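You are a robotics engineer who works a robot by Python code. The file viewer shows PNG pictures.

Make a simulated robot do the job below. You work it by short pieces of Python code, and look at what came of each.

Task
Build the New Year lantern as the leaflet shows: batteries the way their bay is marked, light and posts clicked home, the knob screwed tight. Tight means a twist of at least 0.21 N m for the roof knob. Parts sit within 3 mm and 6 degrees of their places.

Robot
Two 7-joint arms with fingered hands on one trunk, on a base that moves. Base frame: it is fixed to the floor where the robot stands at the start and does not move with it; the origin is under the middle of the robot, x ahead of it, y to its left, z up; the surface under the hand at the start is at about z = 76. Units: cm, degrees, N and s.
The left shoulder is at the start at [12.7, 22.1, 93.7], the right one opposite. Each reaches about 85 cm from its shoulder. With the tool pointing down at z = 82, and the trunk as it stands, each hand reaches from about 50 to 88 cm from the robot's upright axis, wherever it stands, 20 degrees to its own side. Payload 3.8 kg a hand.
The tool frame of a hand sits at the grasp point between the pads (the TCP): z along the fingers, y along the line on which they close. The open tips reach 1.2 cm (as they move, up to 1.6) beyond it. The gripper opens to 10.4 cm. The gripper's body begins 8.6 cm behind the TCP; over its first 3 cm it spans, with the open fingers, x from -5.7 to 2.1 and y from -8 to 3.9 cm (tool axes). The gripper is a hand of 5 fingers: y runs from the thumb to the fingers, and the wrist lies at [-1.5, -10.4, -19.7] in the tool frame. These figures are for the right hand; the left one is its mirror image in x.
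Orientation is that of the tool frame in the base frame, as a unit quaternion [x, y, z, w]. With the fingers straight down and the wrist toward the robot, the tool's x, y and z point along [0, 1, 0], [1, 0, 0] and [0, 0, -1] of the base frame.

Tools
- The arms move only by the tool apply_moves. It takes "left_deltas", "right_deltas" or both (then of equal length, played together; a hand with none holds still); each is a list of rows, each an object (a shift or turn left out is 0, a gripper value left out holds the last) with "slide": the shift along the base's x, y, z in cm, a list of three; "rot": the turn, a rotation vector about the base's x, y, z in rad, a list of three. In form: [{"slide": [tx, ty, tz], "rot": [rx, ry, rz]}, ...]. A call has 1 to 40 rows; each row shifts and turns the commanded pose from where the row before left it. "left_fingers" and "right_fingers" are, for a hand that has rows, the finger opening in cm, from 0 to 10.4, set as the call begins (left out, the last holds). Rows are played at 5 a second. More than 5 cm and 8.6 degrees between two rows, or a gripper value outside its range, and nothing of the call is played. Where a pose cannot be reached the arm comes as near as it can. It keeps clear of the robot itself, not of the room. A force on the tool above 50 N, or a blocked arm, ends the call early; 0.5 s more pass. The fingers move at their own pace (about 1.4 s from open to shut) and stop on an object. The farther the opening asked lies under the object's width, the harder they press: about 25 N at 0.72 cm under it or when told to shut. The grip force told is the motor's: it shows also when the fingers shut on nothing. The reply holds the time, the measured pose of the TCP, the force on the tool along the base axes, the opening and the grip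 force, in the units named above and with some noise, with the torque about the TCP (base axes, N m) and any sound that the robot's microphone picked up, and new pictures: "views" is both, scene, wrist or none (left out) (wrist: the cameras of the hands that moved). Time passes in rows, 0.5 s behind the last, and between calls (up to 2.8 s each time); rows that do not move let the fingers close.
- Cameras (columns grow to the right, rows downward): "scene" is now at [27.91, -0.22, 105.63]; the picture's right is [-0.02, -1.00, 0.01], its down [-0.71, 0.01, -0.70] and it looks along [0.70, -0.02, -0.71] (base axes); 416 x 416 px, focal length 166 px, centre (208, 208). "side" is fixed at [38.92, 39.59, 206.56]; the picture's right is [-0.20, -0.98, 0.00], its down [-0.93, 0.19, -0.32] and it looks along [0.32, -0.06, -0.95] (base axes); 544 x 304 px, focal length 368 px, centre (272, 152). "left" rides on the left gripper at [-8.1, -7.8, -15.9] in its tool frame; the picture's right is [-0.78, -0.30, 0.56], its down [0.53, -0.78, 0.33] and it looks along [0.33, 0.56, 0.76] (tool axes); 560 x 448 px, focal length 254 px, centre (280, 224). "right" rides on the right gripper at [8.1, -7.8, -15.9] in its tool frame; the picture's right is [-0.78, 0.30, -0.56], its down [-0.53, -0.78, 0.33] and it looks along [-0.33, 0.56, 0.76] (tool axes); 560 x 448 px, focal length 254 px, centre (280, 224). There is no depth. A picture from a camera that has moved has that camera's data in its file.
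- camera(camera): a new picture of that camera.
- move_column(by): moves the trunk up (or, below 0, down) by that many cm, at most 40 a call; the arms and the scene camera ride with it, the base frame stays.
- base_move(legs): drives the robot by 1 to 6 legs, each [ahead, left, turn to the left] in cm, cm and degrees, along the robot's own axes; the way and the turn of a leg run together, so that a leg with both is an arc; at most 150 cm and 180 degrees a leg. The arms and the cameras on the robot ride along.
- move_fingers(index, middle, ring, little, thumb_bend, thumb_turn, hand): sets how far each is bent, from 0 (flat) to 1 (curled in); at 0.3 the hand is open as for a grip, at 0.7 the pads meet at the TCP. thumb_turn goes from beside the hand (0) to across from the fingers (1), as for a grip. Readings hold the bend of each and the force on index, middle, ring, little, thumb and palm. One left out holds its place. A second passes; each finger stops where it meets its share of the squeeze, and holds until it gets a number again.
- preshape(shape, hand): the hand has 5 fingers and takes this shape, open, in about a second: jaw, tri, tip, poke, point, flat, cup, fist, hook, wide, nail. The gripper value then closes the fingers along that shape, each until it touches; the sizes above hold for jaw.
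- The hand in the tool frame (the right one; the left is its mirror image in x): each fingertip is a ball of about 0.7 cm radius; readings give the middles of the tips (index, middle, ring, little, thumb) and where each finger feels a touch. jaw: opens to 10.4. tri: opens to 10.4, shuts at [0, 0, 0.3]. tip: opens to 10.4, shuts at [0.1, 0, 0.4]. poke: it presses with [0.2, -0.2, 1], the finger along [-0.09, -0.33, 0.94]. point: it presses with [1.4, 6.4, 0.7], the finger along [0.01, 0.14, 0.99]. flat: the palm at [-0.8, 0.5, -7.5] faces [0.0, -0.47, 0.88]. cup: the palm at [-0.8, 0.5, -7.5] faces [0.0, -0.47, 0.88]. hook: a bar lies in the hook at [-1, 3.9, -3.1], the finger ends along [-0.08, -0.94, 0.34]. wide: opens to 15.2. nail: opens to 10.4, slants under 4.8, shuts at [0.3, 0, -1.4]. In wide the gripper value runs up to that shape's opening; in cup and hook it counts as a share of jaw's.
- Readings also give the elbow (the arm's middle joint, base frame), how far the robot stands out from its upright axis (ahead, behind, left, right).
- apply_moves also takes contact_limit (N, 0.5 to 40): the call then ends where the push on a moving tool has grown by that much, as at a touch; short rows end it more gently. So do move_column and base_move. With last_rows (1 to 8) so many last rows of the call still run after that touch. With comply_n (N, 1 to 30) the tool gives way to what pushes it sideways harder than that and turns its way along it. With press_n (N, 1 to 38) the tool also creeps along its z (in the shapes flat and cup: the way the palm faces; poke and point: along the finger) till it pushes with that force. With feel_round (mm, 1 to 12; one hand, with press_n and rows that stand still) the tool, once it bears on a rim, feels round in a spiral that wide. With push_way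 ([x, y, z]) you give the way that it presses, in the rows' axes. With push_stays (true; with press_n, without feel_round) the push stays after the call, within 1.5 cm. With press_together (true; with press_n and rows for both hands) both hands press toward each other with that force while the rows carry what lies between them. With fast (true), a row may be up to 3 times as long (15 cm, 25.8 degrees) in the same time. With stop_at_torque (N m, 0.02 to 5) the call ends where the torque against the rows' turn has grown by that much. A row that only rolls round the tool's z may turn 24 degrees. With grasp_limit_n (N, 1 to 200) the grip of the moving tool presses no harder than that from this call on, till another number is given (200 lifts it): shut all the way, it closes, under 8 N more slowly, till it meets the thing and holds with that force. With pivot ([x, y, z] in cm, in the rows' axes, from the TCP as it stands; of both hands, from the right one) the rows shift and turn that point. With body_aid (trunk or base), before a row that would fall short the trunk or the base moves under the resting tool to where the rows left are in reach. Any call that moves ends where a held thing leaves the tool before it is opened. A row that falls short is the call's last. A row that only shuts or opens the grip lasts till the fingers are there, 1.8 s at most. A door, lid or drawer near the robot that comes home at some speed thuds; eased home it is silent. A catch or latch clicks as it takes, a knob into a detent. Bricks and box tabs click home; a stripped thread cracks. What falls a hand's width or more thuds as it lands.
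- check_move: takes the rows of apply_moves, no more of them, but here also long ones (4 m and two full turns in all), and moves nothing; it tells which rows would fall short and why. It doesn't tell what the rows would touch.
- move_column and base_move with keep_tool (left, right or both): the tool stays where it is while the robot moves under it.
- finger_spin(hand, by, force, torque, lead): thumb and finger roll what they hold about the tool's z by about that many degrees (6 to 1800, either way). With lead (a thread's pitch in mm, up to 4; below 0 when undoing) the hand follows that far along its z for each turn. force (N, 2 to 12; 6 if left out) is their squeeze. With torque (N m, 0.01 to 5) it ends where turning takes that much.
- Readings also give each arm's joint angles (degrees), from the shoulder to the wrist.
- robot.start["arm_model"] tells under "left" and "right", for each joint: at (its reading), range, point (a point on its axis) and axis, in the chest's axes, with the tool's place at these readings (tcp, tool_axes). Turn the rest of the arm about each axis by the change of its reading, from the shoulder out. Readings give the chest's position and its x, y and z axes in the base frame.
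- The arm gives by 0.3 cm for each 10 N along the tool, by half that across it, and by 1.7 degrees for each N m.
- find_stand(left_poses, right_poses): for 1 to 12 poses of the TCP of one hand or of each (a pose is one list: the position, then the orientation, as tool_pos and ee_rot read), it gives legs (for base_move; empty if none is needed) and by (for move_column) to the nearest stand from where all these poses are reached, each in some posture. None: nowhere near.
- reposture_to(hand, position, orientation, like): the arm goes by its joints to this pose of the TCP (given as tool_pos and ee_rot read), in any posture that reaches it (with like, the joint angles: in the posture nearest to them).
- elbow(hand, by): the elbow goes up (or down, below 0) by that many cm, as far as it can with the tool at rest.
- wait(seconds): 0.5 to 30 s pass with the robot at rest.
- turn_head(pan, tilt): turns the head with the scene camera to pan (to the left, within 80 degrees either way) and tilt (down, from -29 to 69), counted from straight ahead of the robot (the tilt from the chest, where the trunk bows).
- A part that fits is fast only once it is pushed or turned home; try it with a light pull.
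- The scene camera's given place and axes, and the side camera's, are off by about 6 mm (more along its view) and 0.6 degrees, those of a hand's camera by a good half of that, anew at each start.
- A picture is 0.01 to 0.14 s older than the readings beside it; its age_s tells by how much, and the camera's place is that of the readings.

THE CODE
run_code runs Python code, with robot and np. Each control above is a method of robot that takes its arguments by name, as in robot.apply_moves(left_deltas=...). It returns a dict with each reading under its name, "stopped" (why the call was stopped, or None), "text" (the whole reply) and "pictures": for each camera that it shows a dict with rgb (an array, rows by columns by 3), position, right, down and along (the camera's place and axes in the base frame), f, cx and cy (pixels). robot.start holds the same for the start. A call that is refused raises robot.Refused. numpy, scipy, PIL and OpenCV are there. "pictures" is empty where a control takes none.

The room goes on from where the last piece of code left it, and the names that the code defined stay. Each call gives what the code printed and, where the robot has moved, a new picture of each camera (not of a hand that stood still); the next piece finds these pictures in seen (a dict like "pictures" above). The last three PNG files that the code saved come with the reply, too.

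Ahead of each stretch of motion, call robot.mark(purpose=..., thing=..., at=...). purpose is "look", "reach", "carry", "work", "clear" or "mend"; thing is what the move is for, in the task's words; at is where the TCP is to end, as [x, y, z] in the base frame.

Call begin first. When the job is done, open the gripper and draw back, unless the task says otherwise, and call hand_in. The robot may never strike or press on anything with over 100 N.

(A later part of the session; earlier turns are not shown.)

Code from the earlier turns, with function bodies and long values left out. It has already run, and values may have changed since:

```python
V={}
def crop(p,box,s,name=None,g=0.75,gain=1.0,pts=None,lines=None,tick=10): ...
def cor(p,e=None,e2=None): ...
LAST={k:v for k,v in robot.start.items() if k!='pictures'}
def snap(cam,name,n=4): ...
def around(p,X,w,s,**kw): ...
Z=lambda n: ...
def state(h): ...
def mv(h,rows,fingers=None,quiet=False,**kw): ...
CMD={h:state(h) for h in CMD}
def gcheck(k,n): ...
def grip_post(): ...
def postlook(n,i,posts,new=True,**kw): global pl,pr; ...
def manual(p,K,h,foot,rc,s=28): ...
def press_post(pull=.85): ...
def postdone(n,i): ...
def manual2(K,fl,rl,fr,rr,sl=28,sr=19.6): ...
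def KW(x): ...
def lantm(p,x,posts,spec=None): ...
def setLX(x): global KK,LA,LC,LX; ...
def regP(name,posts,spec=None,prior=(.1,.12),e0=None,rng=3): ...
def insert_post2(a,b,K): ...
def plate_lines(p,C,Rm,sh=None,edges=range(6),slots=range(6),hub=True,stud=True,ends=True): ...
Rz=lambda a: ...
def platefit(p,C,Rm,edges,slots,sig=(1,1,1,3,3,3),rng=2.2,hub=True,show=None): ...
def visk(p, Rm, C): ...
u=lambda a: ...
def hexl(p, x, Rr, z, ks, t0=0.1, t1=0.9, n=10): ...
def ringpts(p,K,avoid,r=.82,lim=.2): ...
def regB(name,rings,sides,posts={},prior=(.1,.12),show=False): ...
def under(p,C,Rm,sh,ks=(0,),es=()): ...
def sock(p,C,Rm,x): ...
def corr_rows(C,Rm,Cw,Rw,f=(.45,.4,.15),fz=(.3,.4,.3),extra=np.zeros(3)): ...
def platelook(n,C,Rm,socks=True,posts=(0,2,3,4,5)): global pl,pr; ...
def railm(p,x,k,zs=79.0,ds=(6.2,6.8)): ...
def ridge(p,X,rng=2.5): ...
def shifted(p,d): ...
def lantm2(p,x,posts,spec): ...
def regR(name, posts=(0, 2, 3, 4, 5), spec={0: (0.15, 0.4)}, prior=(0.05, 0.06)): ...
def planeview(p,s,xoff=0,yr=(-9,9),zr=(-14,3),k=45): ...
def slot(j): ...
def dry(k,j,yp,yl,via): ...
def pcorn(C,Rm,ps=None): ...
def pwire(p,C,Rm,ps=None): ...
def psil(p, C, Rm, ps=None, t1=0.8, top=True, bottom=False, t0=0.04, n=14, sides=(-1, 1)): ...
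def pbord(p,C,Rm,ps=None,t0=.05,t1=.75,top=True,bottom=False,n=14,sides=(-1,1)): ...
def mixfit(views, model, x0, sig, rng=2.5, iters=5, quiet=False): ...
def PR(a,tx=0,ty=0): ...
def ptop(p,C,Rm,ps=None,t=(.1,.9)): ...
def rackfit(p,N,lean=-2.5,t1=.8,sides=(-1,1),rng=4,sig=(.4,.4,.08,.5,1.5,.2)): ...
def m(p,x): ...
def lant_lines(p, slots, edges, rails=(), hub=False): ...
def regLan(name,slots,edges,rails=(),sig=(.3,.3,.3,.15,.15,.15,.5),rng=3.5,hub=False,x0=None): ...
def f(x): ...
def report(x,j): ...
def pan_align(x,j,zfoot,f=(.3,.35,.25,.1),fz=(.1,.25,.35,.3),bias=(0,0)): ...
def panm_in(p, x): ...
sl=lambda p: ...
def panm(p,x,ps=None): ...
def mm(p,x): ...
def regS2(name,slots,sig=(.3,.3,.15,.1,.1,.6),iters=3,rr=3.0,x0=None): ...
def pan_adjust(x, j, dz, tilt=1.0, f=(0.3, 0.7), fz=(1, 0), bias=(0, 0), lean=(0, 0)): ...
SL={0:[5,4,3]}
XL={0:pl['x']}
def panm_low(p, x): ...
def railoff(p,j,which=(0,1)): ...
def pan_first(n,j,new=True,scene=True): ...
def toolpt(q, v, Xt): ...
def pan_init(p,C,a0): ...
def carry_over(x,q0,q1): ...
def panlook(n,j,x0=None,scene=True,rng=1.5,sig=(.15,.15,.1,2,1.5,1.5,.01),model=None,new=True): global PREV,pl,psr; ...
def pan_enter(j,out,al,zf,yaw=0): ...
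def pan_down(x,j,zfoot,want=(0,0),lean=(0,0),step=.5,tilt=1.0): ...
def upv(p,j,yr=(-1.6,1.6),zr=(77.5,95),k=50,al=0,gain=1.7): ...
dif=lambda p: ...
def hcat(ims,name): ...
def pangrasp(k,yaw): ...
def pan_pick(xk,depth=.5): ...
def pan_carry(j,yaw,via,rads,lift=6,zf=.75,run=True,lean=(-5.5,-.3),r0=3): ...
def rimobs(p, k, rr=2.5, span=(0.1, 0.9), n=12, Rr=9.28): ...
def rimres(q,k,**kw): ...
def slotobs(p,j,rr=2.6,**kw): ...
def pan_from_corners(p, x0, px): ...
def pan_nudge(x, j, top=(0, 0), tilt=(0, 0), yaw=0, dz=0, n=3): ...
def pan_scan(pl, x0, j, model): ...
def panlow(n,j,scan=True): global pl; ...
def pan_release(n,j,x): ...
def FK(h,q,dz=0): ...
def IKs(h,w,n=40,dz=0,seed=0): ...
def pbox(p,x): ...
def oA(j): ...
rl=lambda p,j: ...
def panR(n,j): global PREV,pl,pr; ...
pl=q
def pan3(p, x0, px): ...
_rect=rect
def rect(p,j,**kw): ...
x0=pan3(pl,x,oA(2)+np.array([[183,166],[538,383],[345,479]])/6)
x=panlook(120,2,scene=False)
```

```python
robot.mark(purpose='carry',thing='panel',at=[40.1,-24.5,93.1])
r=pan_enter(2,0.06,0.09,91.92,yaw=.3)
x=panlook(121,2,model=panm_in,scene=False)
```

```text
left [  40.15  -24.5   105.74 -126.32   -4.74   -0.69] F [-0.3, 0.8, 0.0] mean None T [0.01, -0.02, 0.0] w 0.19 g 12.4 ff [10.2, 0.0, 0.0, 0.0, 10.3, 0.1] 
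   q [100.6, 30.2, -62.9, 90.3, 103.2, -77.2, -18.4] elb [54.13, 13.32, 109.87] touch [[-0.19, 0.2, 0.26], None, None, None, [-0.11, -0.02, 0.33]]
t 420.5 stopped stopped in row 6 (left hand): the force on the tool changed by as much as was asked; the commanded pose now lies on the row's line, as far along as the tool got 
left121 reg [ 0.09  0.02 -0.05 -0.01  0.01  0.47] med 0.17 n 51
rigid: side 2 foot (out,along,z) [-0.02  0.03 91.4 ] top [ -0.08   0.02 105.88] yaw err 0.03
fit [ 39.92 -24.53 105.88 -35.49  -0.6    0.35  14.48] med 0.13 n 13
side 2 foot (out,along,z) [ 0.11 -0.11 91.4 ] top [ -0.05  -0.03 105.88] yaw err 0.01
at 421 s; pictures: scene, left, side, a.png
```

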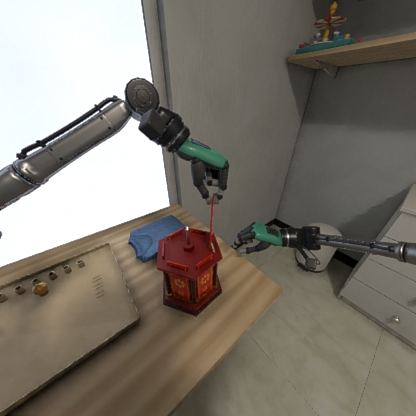

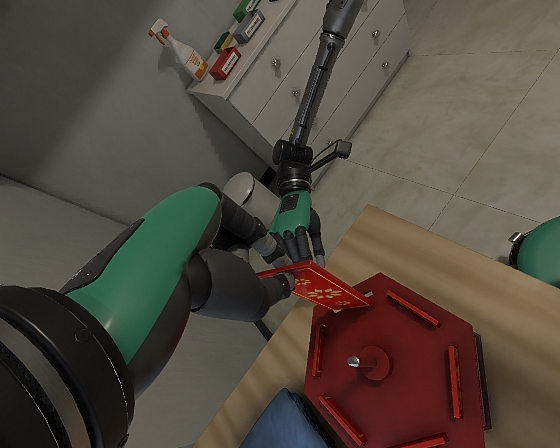

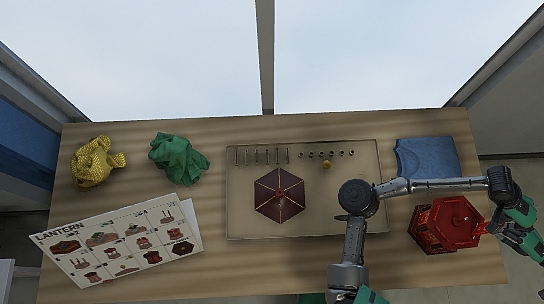

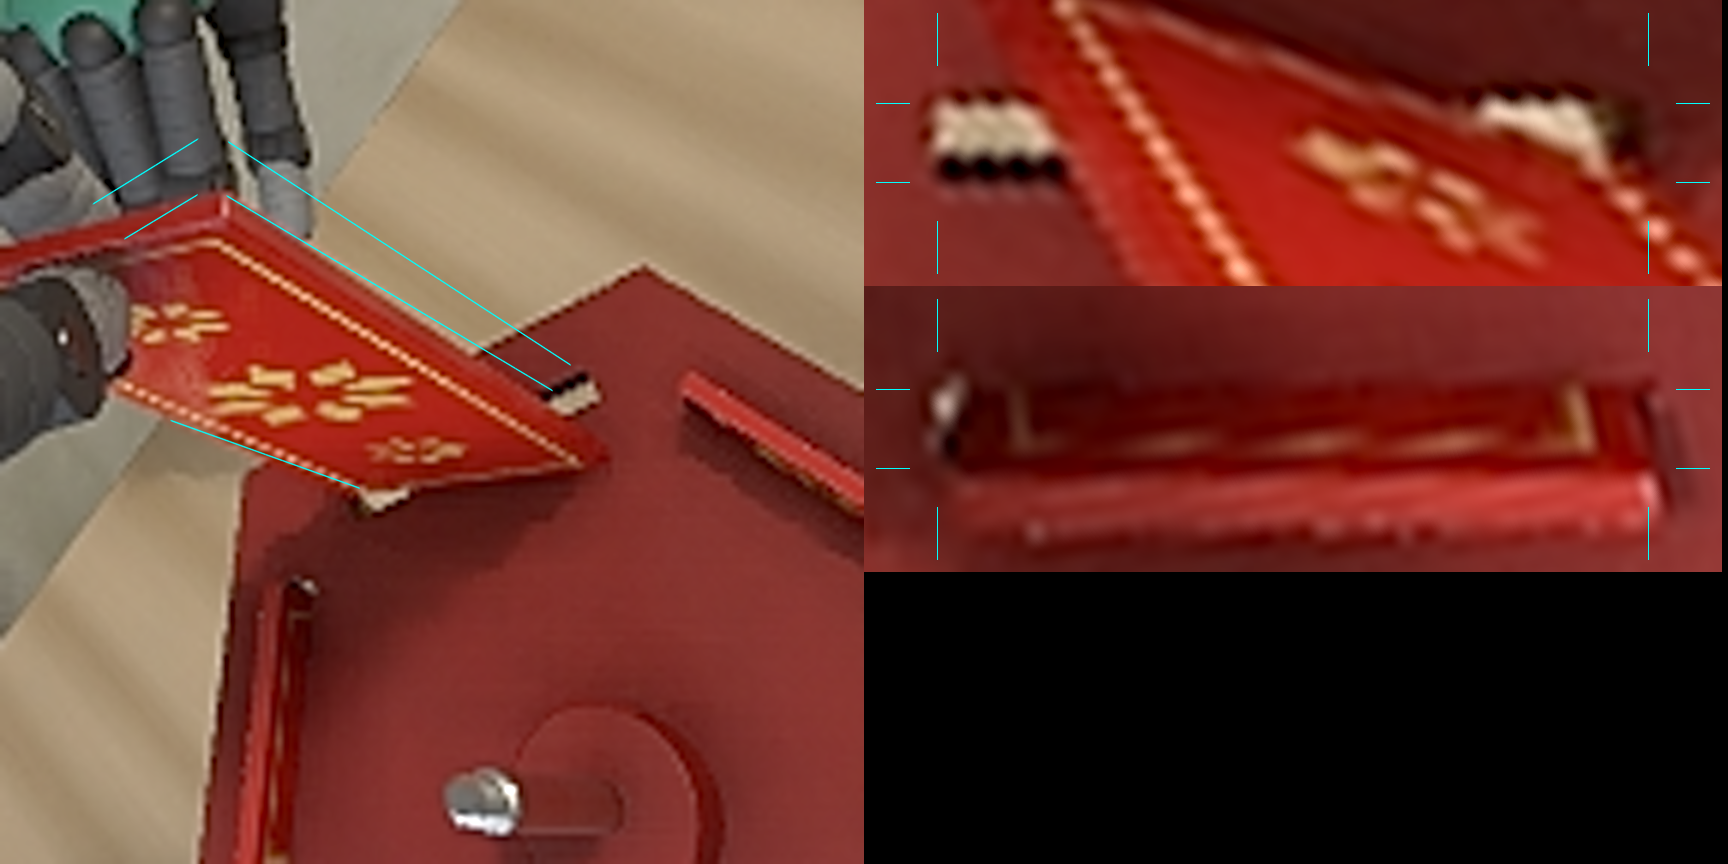

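```python
x0=pan3(pl,np.r_[x[:3],x[3]-20,0,0,14.48],oA(2)+np.array([[213,241],[582,464],[372,489]])/6); report(x0,2)
x=panlook(121,2,x0,rng=1.2,new=False,scene=False)
print(LAST['left_fingertips'],LAST['left_bend'],state('left'),CMD['left'])
hcat([crop(V[f'left{n}'],(235,225,325,315),7,gain=1.7) for n in (118,120,121)],'b.png')
hcat([around(cor(V[f'scene{n}']),V[f'left{n}']['st']['left'][:3],18,17,gain=1.5) for n in (118,120,121)],'c.png')
```

```text
[-0.   -0.    0.17 -0.02 -0.18  0.01  0.08 -0.05 -0.04]
side 2 foot (out,along,z) [-0.48 -0.04 91.4 ] top [ -0.05   0.03 105.87] yaw err -18.26
left121 reg [ 0.09  0.03 -0.04 -0.01  0.01  0.48] med 0.17 n 51
fit [ 40.   -24.56 105.87 -52.81   1.45   0.45  14.48] med 0.04 n 79
side 2 foot (out,along,z) [-0.45  0.06 91.39] top [ -0.07   0.06 105.87] yaw err -17.31
[[-0.28, 0.63, 0.38], [0.89, -0.33, -5.74], [2.49, -0.44, -6.57], [3.71, -0.55, -7.11], [0.07, -0.65, 0.18]] [0.7, 1.0, 1.0, 1.0, 0.7, 1.0] [  40.15  -24.5   105.74 -126.32   -4.74   -0.69] [  40.15  -24.5   105.74 -126.32   -4.74   -0.69]
at 421 s; pictures: a.png, b.png, c.png
```

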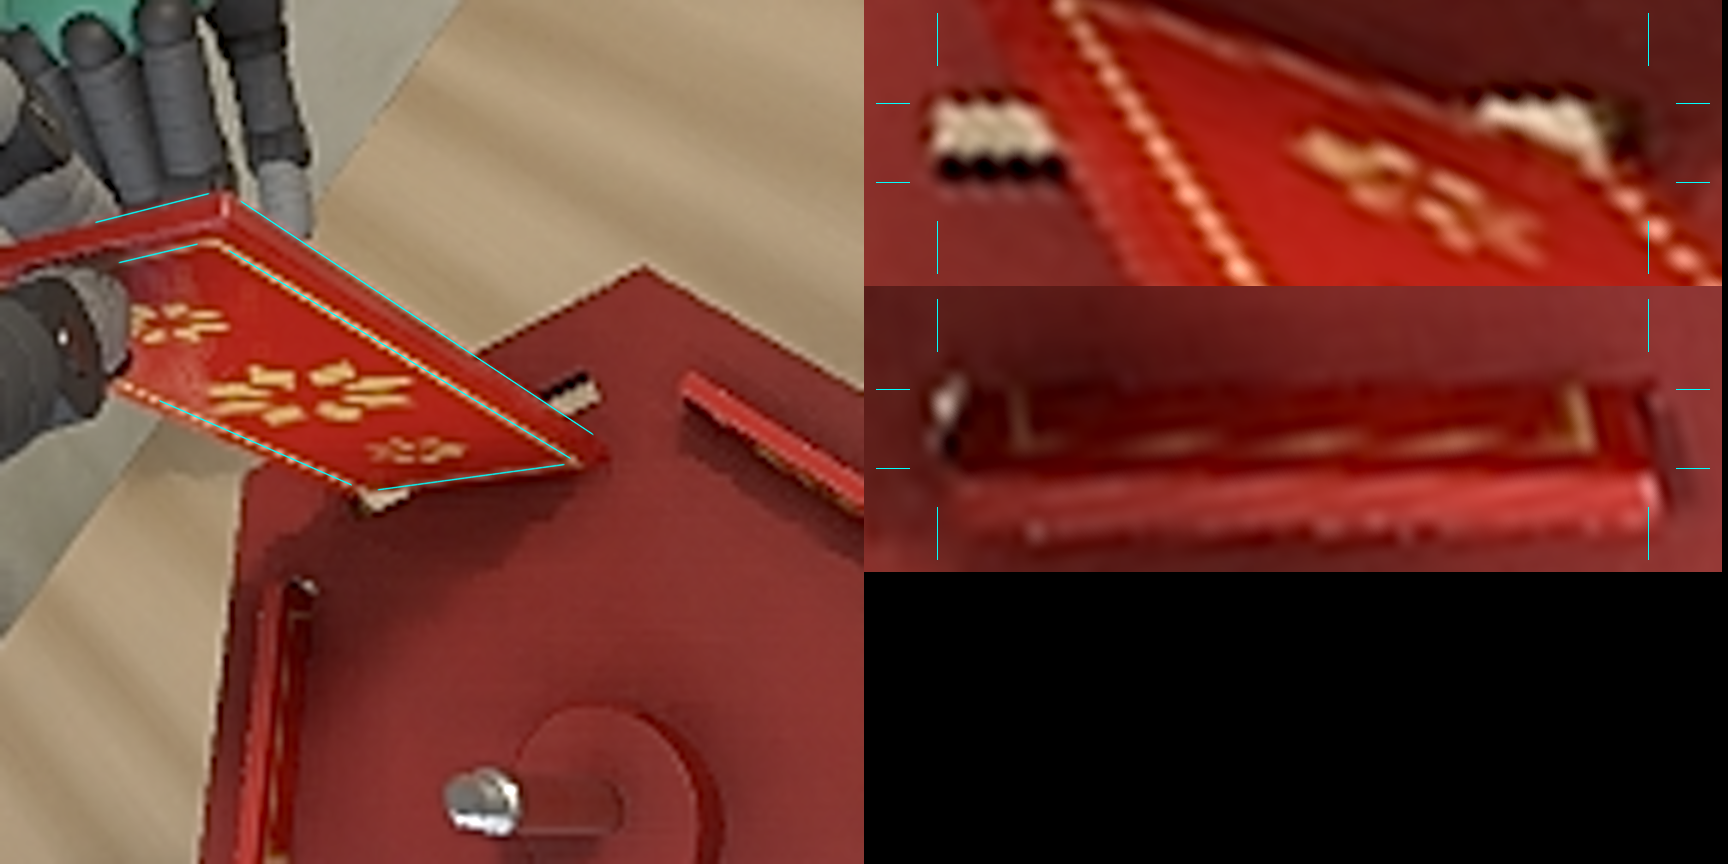

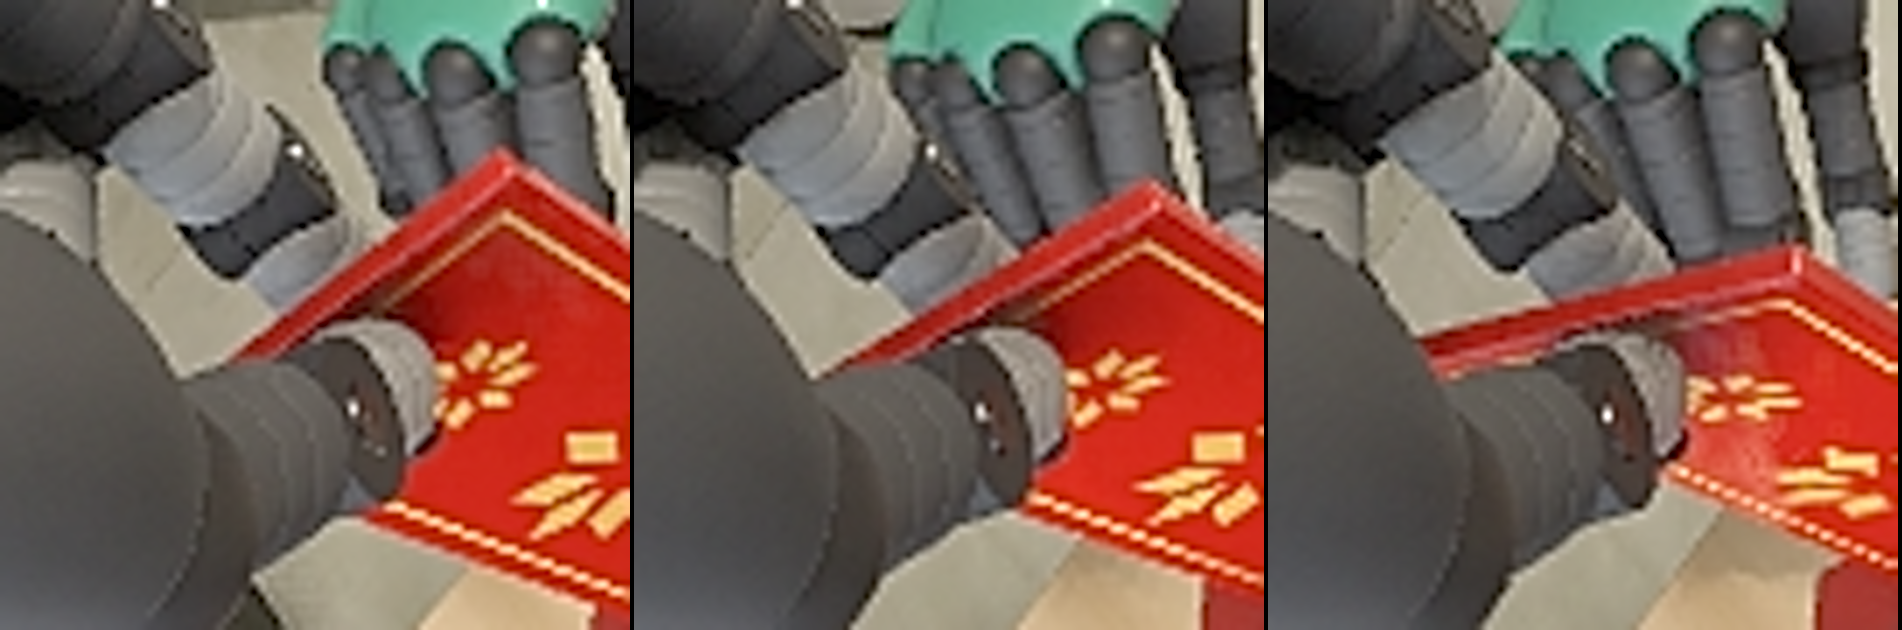

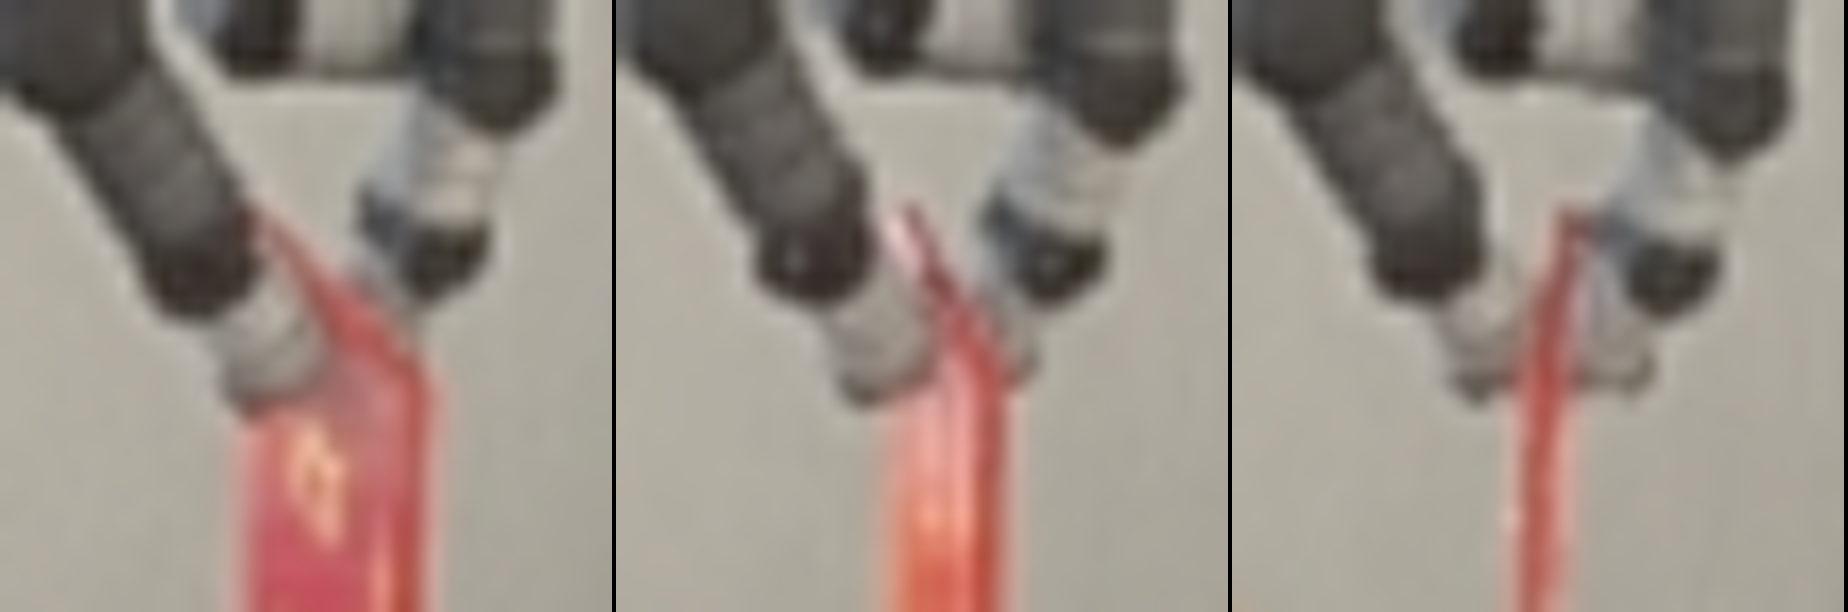

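```python
robot.mark(purpose='mend',thing='panel',at=[40.1,-24.5,93.1])
r=mv('left',Z(3)+[[0,0,.15],[0,0,.15],[0,0,.1]]+Z(3),grasp_limit_n=7)
print(LAST['left_fingertips'])
x=panlook(122,2,scene=False)
```

```text
left [  40.15  -24.48  106.16 -126.3    -4.69   -0.63] F [-0.8, -0.3, -0.6] mean [0.0, 0.32, -0.28] T [0.03, 0.04, 0.0] w 0.24 g 7.2 ff [6.5, 0.1, 0.1, 0.0, 6.5, 0.0] 
   q [100.9, 30.0, -62.7, 90.0, 103.3, -77.5, -18.3] elb [53.7, 13.21, 110.27] touch [[-0.07, 0.19, 0.35], None, None, None, [-0.12, -0.25, 0.31]]
t 422.5 stopped None 
[[-0.04, 0.67, 0.26], [0.89, -0.33, -5.74], [2.49, -0.44, -6.57], [3.71, -0.55, -7.11], [-0.14, -0.83, 0.34]]
left122 reg [ 0.1   0.06 -0.05 -0.01  0.01  0.51] med 0.16 n 51
rigid: side 2 foot (out,along,z) [-0.46  0.04 91.77] top [ -0.06   0.03 106.24] yaw err -17.26
fit [ 40.05 -24.53 106.24 -52.73   1.1    0.89  14.48] med 0.41 n 22
side 2 foot (out,along,z) [-0.45 -0.05 91.76] top [ -0.12   0.08 106.24] yaw err -17.23
at 423 s; pictures: scene, left, side, a.png
```

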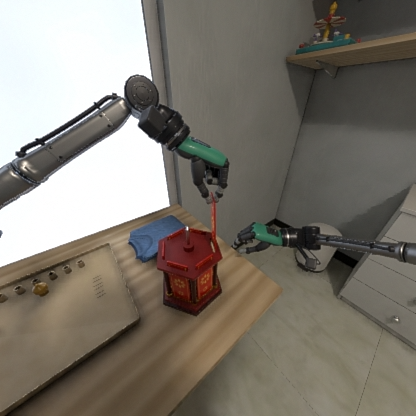

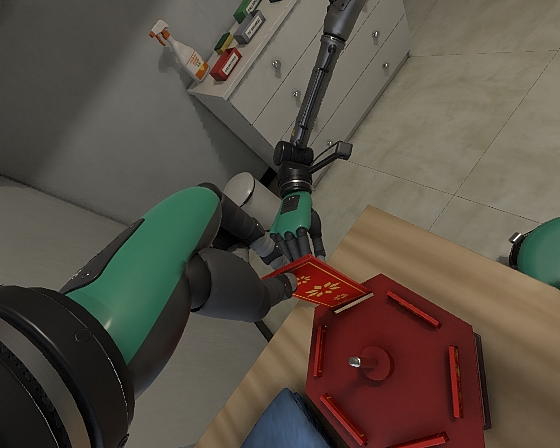

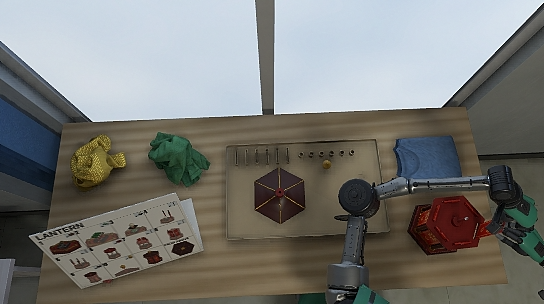

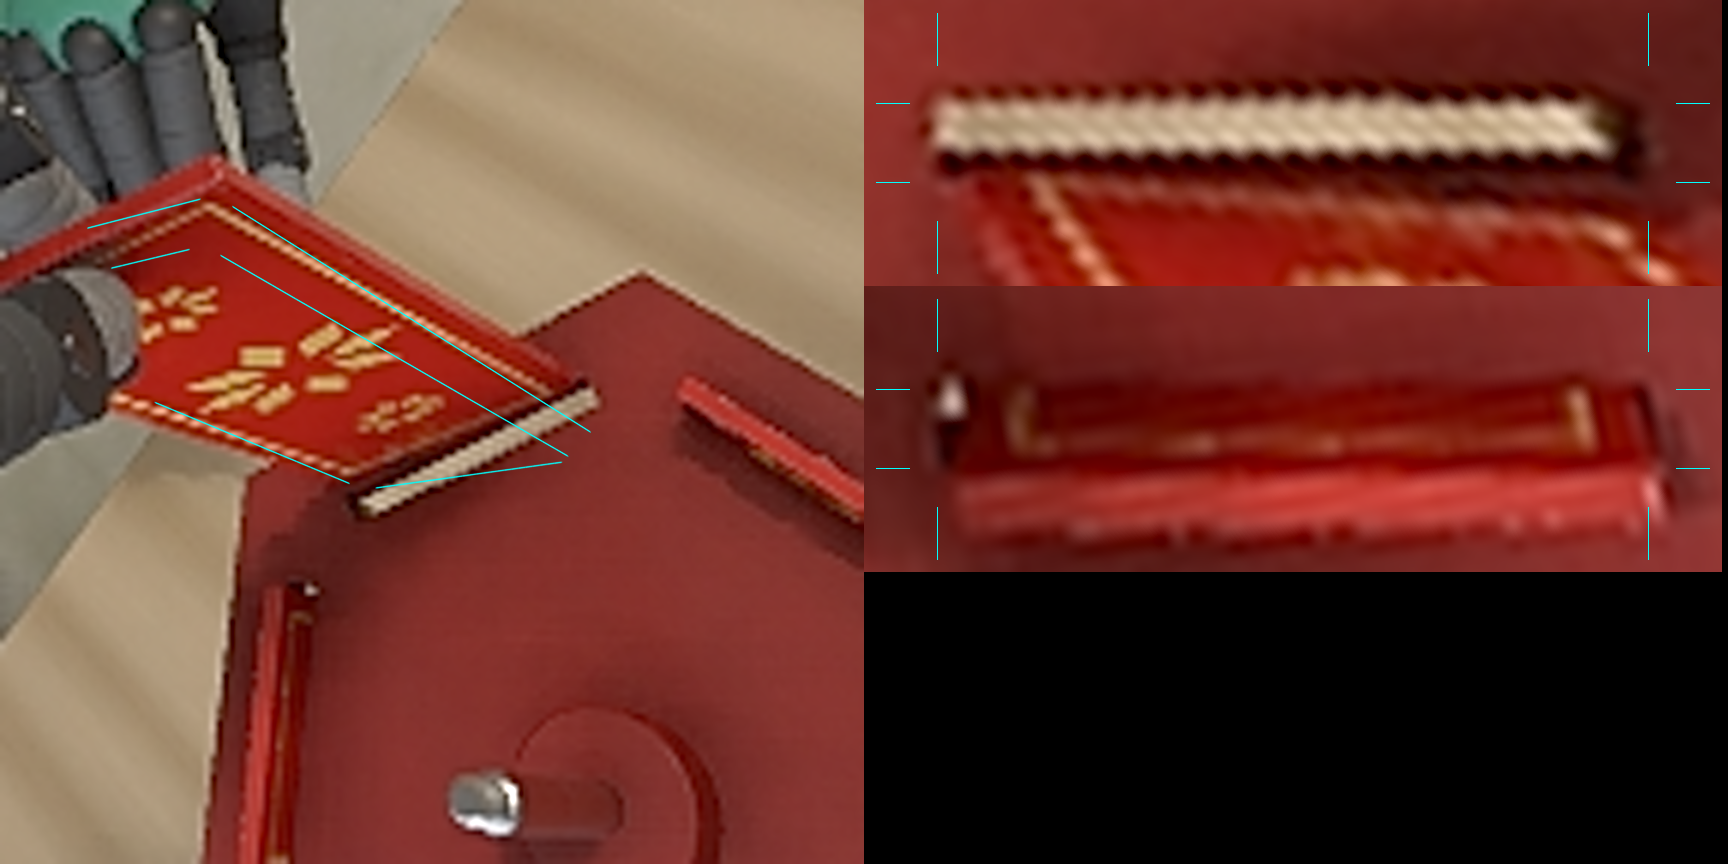

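```python
snap('left','left123'); snap('scene','scene123'); pl=regS2('left123',SL[2],x0=XL[2])
x0=pan3(pl,np.r_[x[:3],x[3]+14,0,0,14.48],oA(2)+np.array([[207,207],[548,392],[350,474]])/6); report(x0,2)
x=panlook(123,2,x0,rng=1.5,new=False,scene=False); print(LAST['time'])
```

```text
left123 reg [ 0.1   0.06 -0.04 -0.01  0.01  0.5 ] med 0.17 n 51
[-0.   -0.01 -0.28  0.12  0.29 -0.1  -0.06  0.12  0.05]
side 2 foot (out,along,z) [ 0.44  0.01 91.78] top [ -0.15   0.01 106.25] yaw err -3.99
left123 reg [ 0.1   0.07 -0.04 -0.01  0.01  0.51] med 0.17 n 51
fit [ 40.   -24.46 106.25 -39.45  -2.46  -0.2   14.48] med 0.09 n 80
side 2 foot (out,along,z) [ 0.48  0.01 91.78] top [ -0.14  -0.   106.25] yaw err -3.95
422.5
at 423 s; pictures: a.png
```

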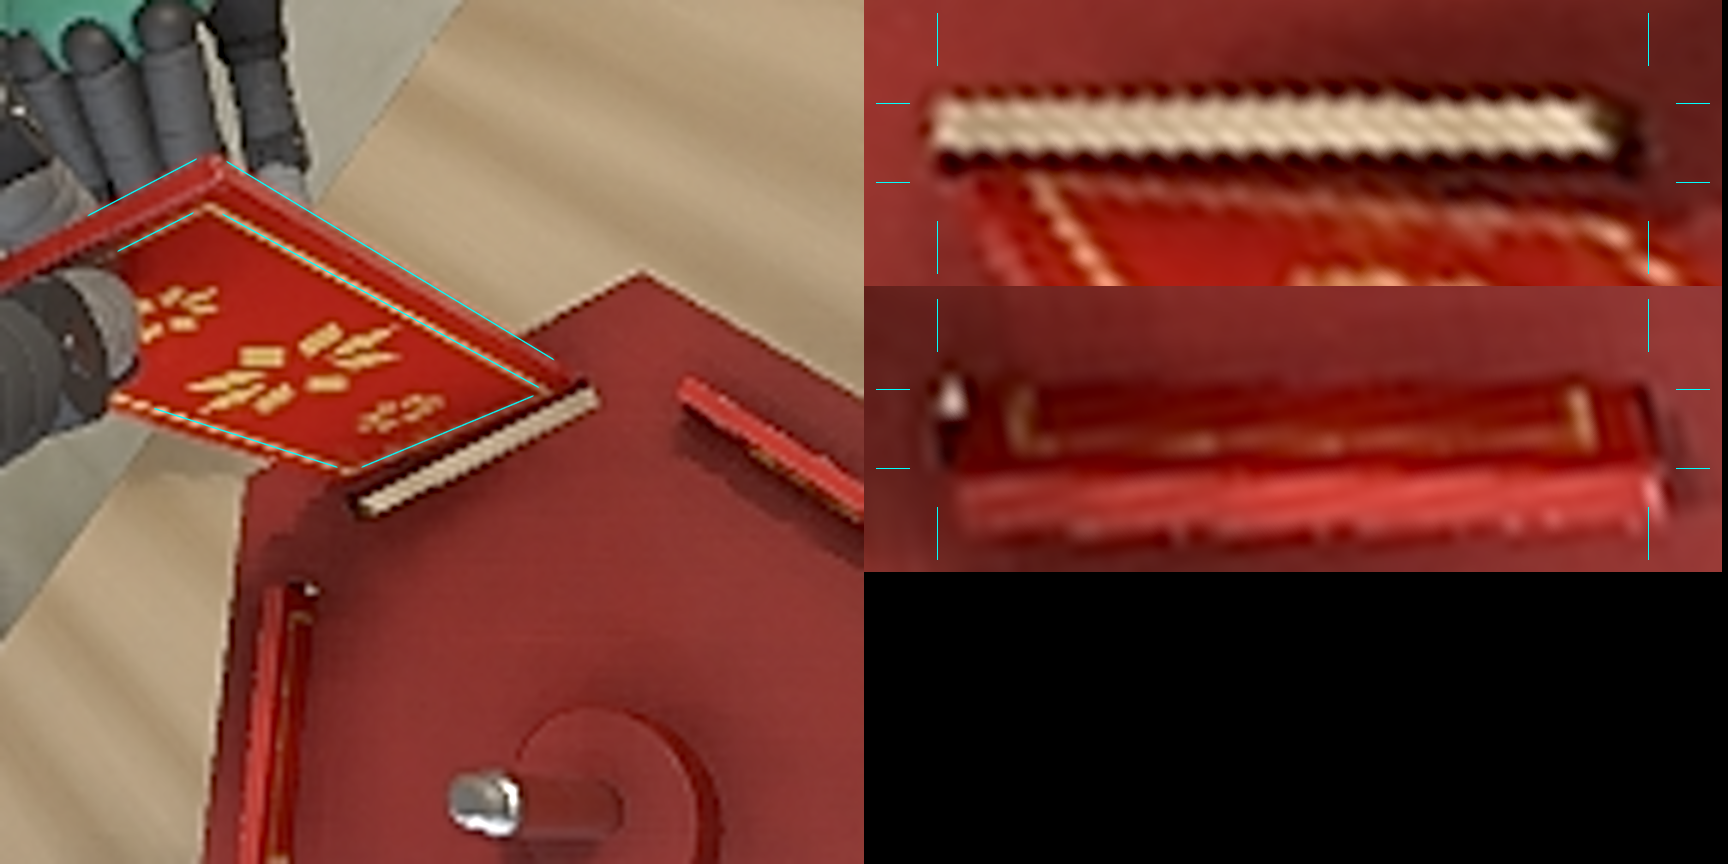

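```python
r=mv('left',pan_adjust(x,2,dz=0,f=(.3,.45,.25),fz=(.3,.4,.3))+Z(2),contact_limit=2.0)
x=panlook(124,2,scene=False); print(LAST['left_fingertips'])
```

```text
rot [ 2.07 -1.33  3.95] shift [-0.08 -0.1   0.02]
left [  40.09  -24.53  106.26 -122.53   -2.1    -0.6 ] F [0.6, -0.6, -0.3] mean [0.25, -0.3, -0.42] T [-0.03, 0.0, 0.02] w 0.24 g 7.7 ff [6.5, 0.0, 0.0, 0.0, 6.5, 0.0] 
   q [102.8, 29.3, -64.2, 90.3, 100.9, -78.4, -13.3] elb [53.69, 12.77, 110.92] touch [[-0.06, 0.19, 0.31], None, None, None, [-0.08, -0.16, 0.23]]
t 423.7 stopped None 
left124 reg [ 0.18 -0.01 -0.17 -0.    0.01  0.27] med 0.16 n 53
rigid: side 2 foot (out,along,z) [-0.07  0.06 91.84] top [ -0.04   0.05 106.32] yaw err -0.37
fit [ 39.96 -24.57 106.31 -36.13   0.64   0.42  14.48] med 0.08 n 84
side 2 foot (out,along,z) [-0.19 -0.08 91.83] top [ -0.03   0.03 106.31] yaw err -0.63
[[-0.04, 0.67, 0.26], [0.89, -0.33, -5.74], [2.49, -0.44, -6.57], [3.71, -0.55, -7.11], [-0.14, -0.83, 0.34]]
at 424 s; pictures: scene, left, side, a.png
```

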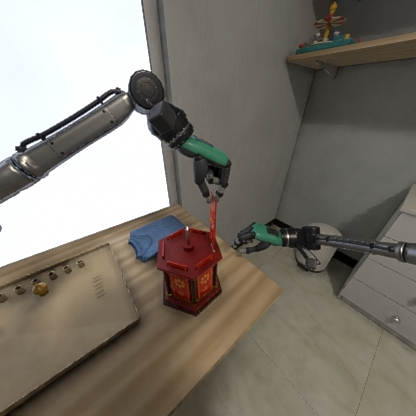

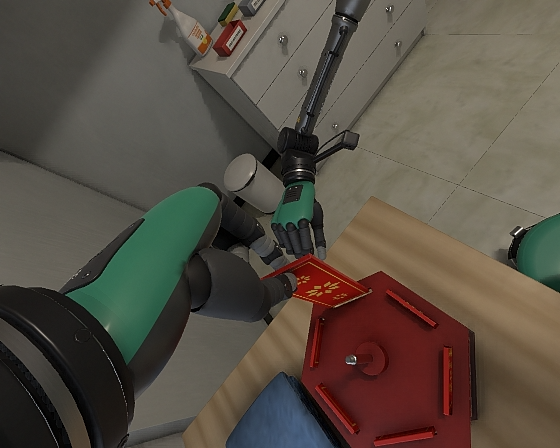

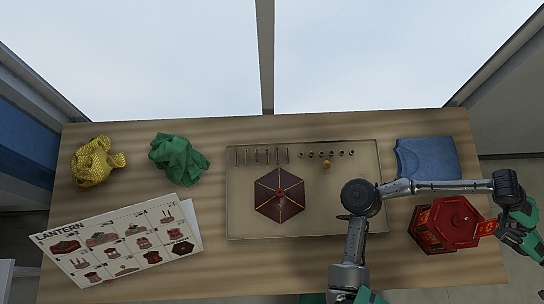

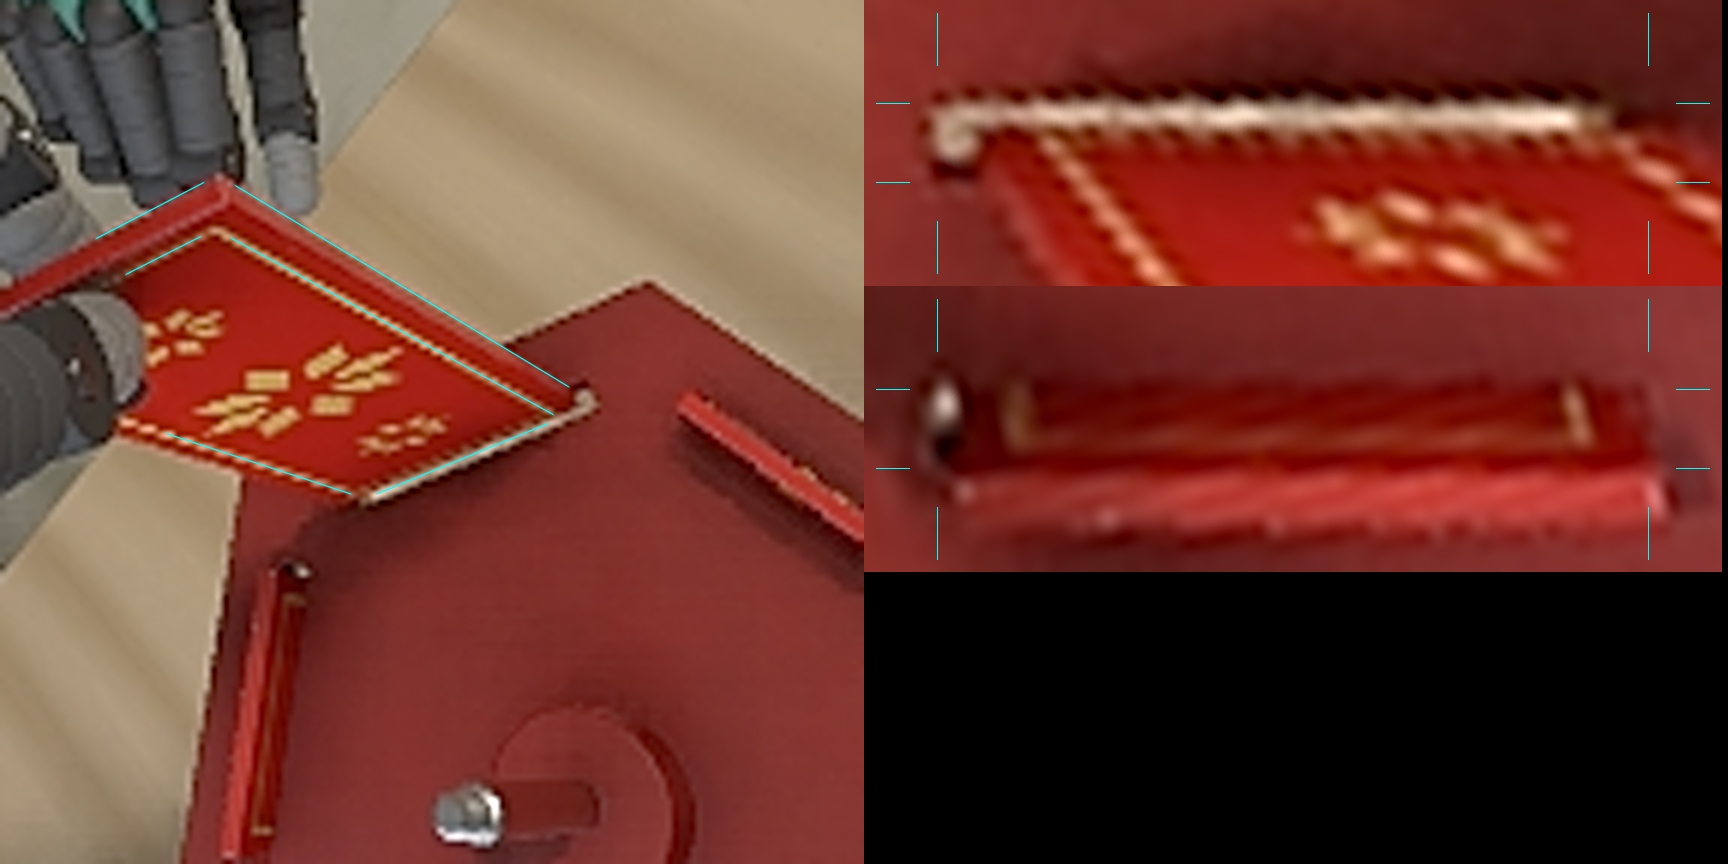

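```python
robot.mark(purpose='carry',thing='panel',at=[40.1,-24.5,93.1])
S,a=slot(2); d=Rz(a).apply([.11,.02,0])
r=mv('left',[{'slide':[float(d[0]),float(d[1]),-.05],'rot':[0,0,float(np.radians(.4))]},[0,0,-.1],[0,0,-.15],[0,0,-.2],[0,0,-.25],[0,0,-.35],[0,0,-.45]],contact_limit=2.0)
x=panlook(125,2,model=panm_in,scene=False); print(LAST['left_fingertips'])
```

```text
left [  40.14  -24.58  104.62 -121.93   -2.14   -0.51] F [0.0, 0.4, 0.9] mean None T [0.03, 0.01, 0.01] w 0.24 g 7.1 ff [6.1, 0.1, 0.1, 0.0, 6.1, 0.1] 
   q [101.0, 30.2, -64.7, 92.0, 99.5, -76.8, -12.7] elb [54.09, 13.31, 110.03] touch [[-0.15, 0.24, 0.33], None, None, None, [-0.11, -0.22, 0.27]]
t 425.5 stopped None 
left125 reg [ 0.1   0.13 -0.07 -0.    0.01  0.19] med 0.11 n 52
rigid: side 2 foot (out,along,z) [-0.18 -0.08 90.21] top [ -0.05   0.   104.68] yaw err -0.09
fit [ 39.97 -24.56 104.68 -36.26   0.21   0.06  14.48] med 0.09 n 58
side 2 foot (out,along,z) [-0.1   0.02 90.2 ] top [ -0.05   0.04 104.68] yaw err -0.76
[[-0.07, 0.72, 0.28], [0.89, -0.33, -5.74], [2.49, -0.44, -6.57], [3.71, -0.55, -7.11], [-0.01, -0.78, 0.3]]
at 426 s; pictures: scene, left, side, a.png
```

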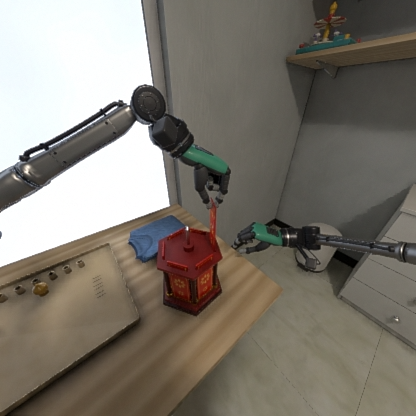

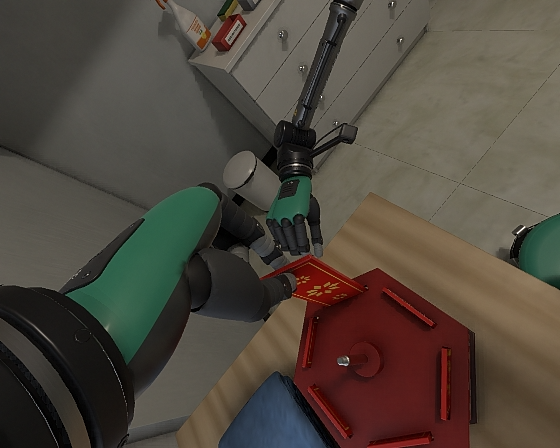

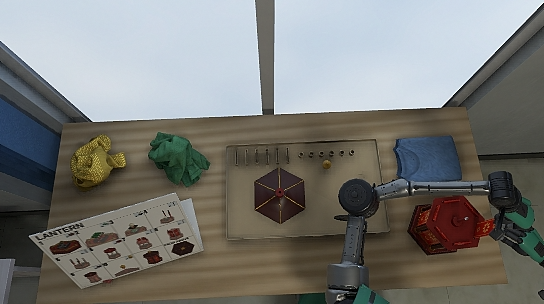

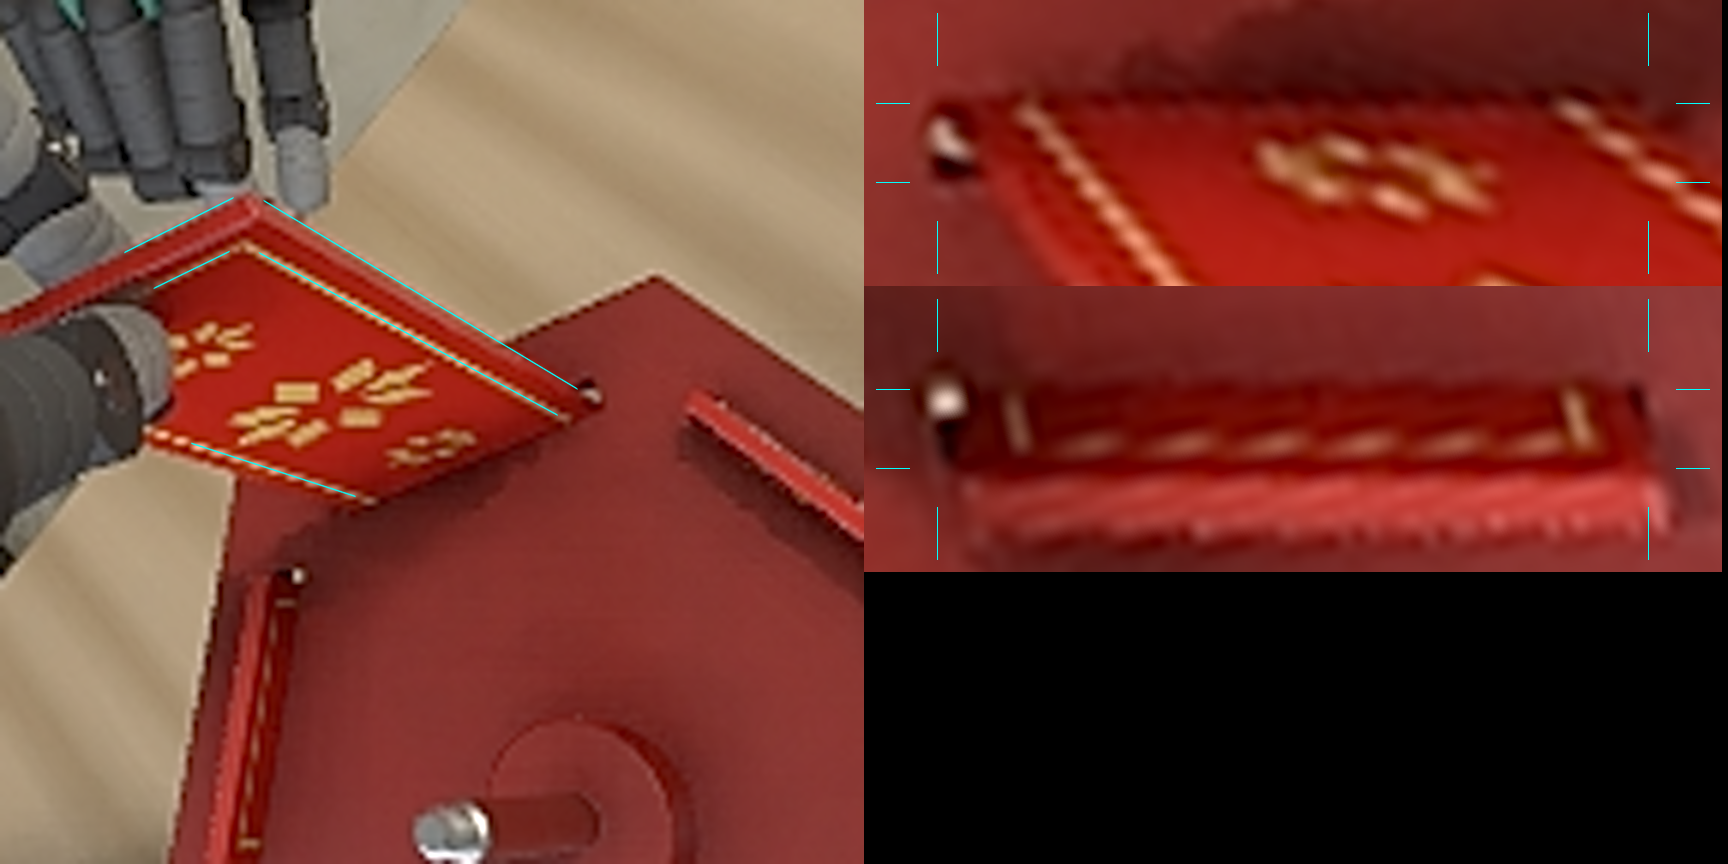

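```python
rows=pan_down(x,2,80.0,want=(.02,0),tilt=.7)
r=mv('left',rows+Z(1),contact_limit=2.0)
SL[2]=['r1','r3','r4',('r2',{'span':(.74,.95),'n':6})]
x=panR(126,2)
```

```text
down -10.201522042851224 shift [-0.07 -0.03  0.  ] rot [-0.14  0.05  0.  ]
left [  39.9   -24.55   94.33 -122.06   -2.52   -0.75] F [0.0, 0.0, -0.9] mean None T [0.01, -0.02, -0.02] w 0.24 g 6.7 ff [6.1, 0.0, 0.0, 0.0, 6.1, 0.0] 
   q [90.7, 34.1, -69.5, 98.1, 93.0, -67.0, -14.8] elb [54.17, 15.27, 105.58] touch [[-0.21, 0.24, 0.33], None, None, None, [-0.13, -0.23, 0.18]]
t 430.1 stopped None 
left126 reg [ 0.04  0.08  0.03 -0.   -0.01  0.31] med 0.12 n 34
side 2 foot (out,along,z) [ 0.06 -0.21 80.04] top [ 0.03 -0.14 94.52] yaw err -0.73
fit [ 0.11  0.2  -0.61] med res 0.22 n 83
at 430 s; pictures: scene, left, side, a.png, b.png
```

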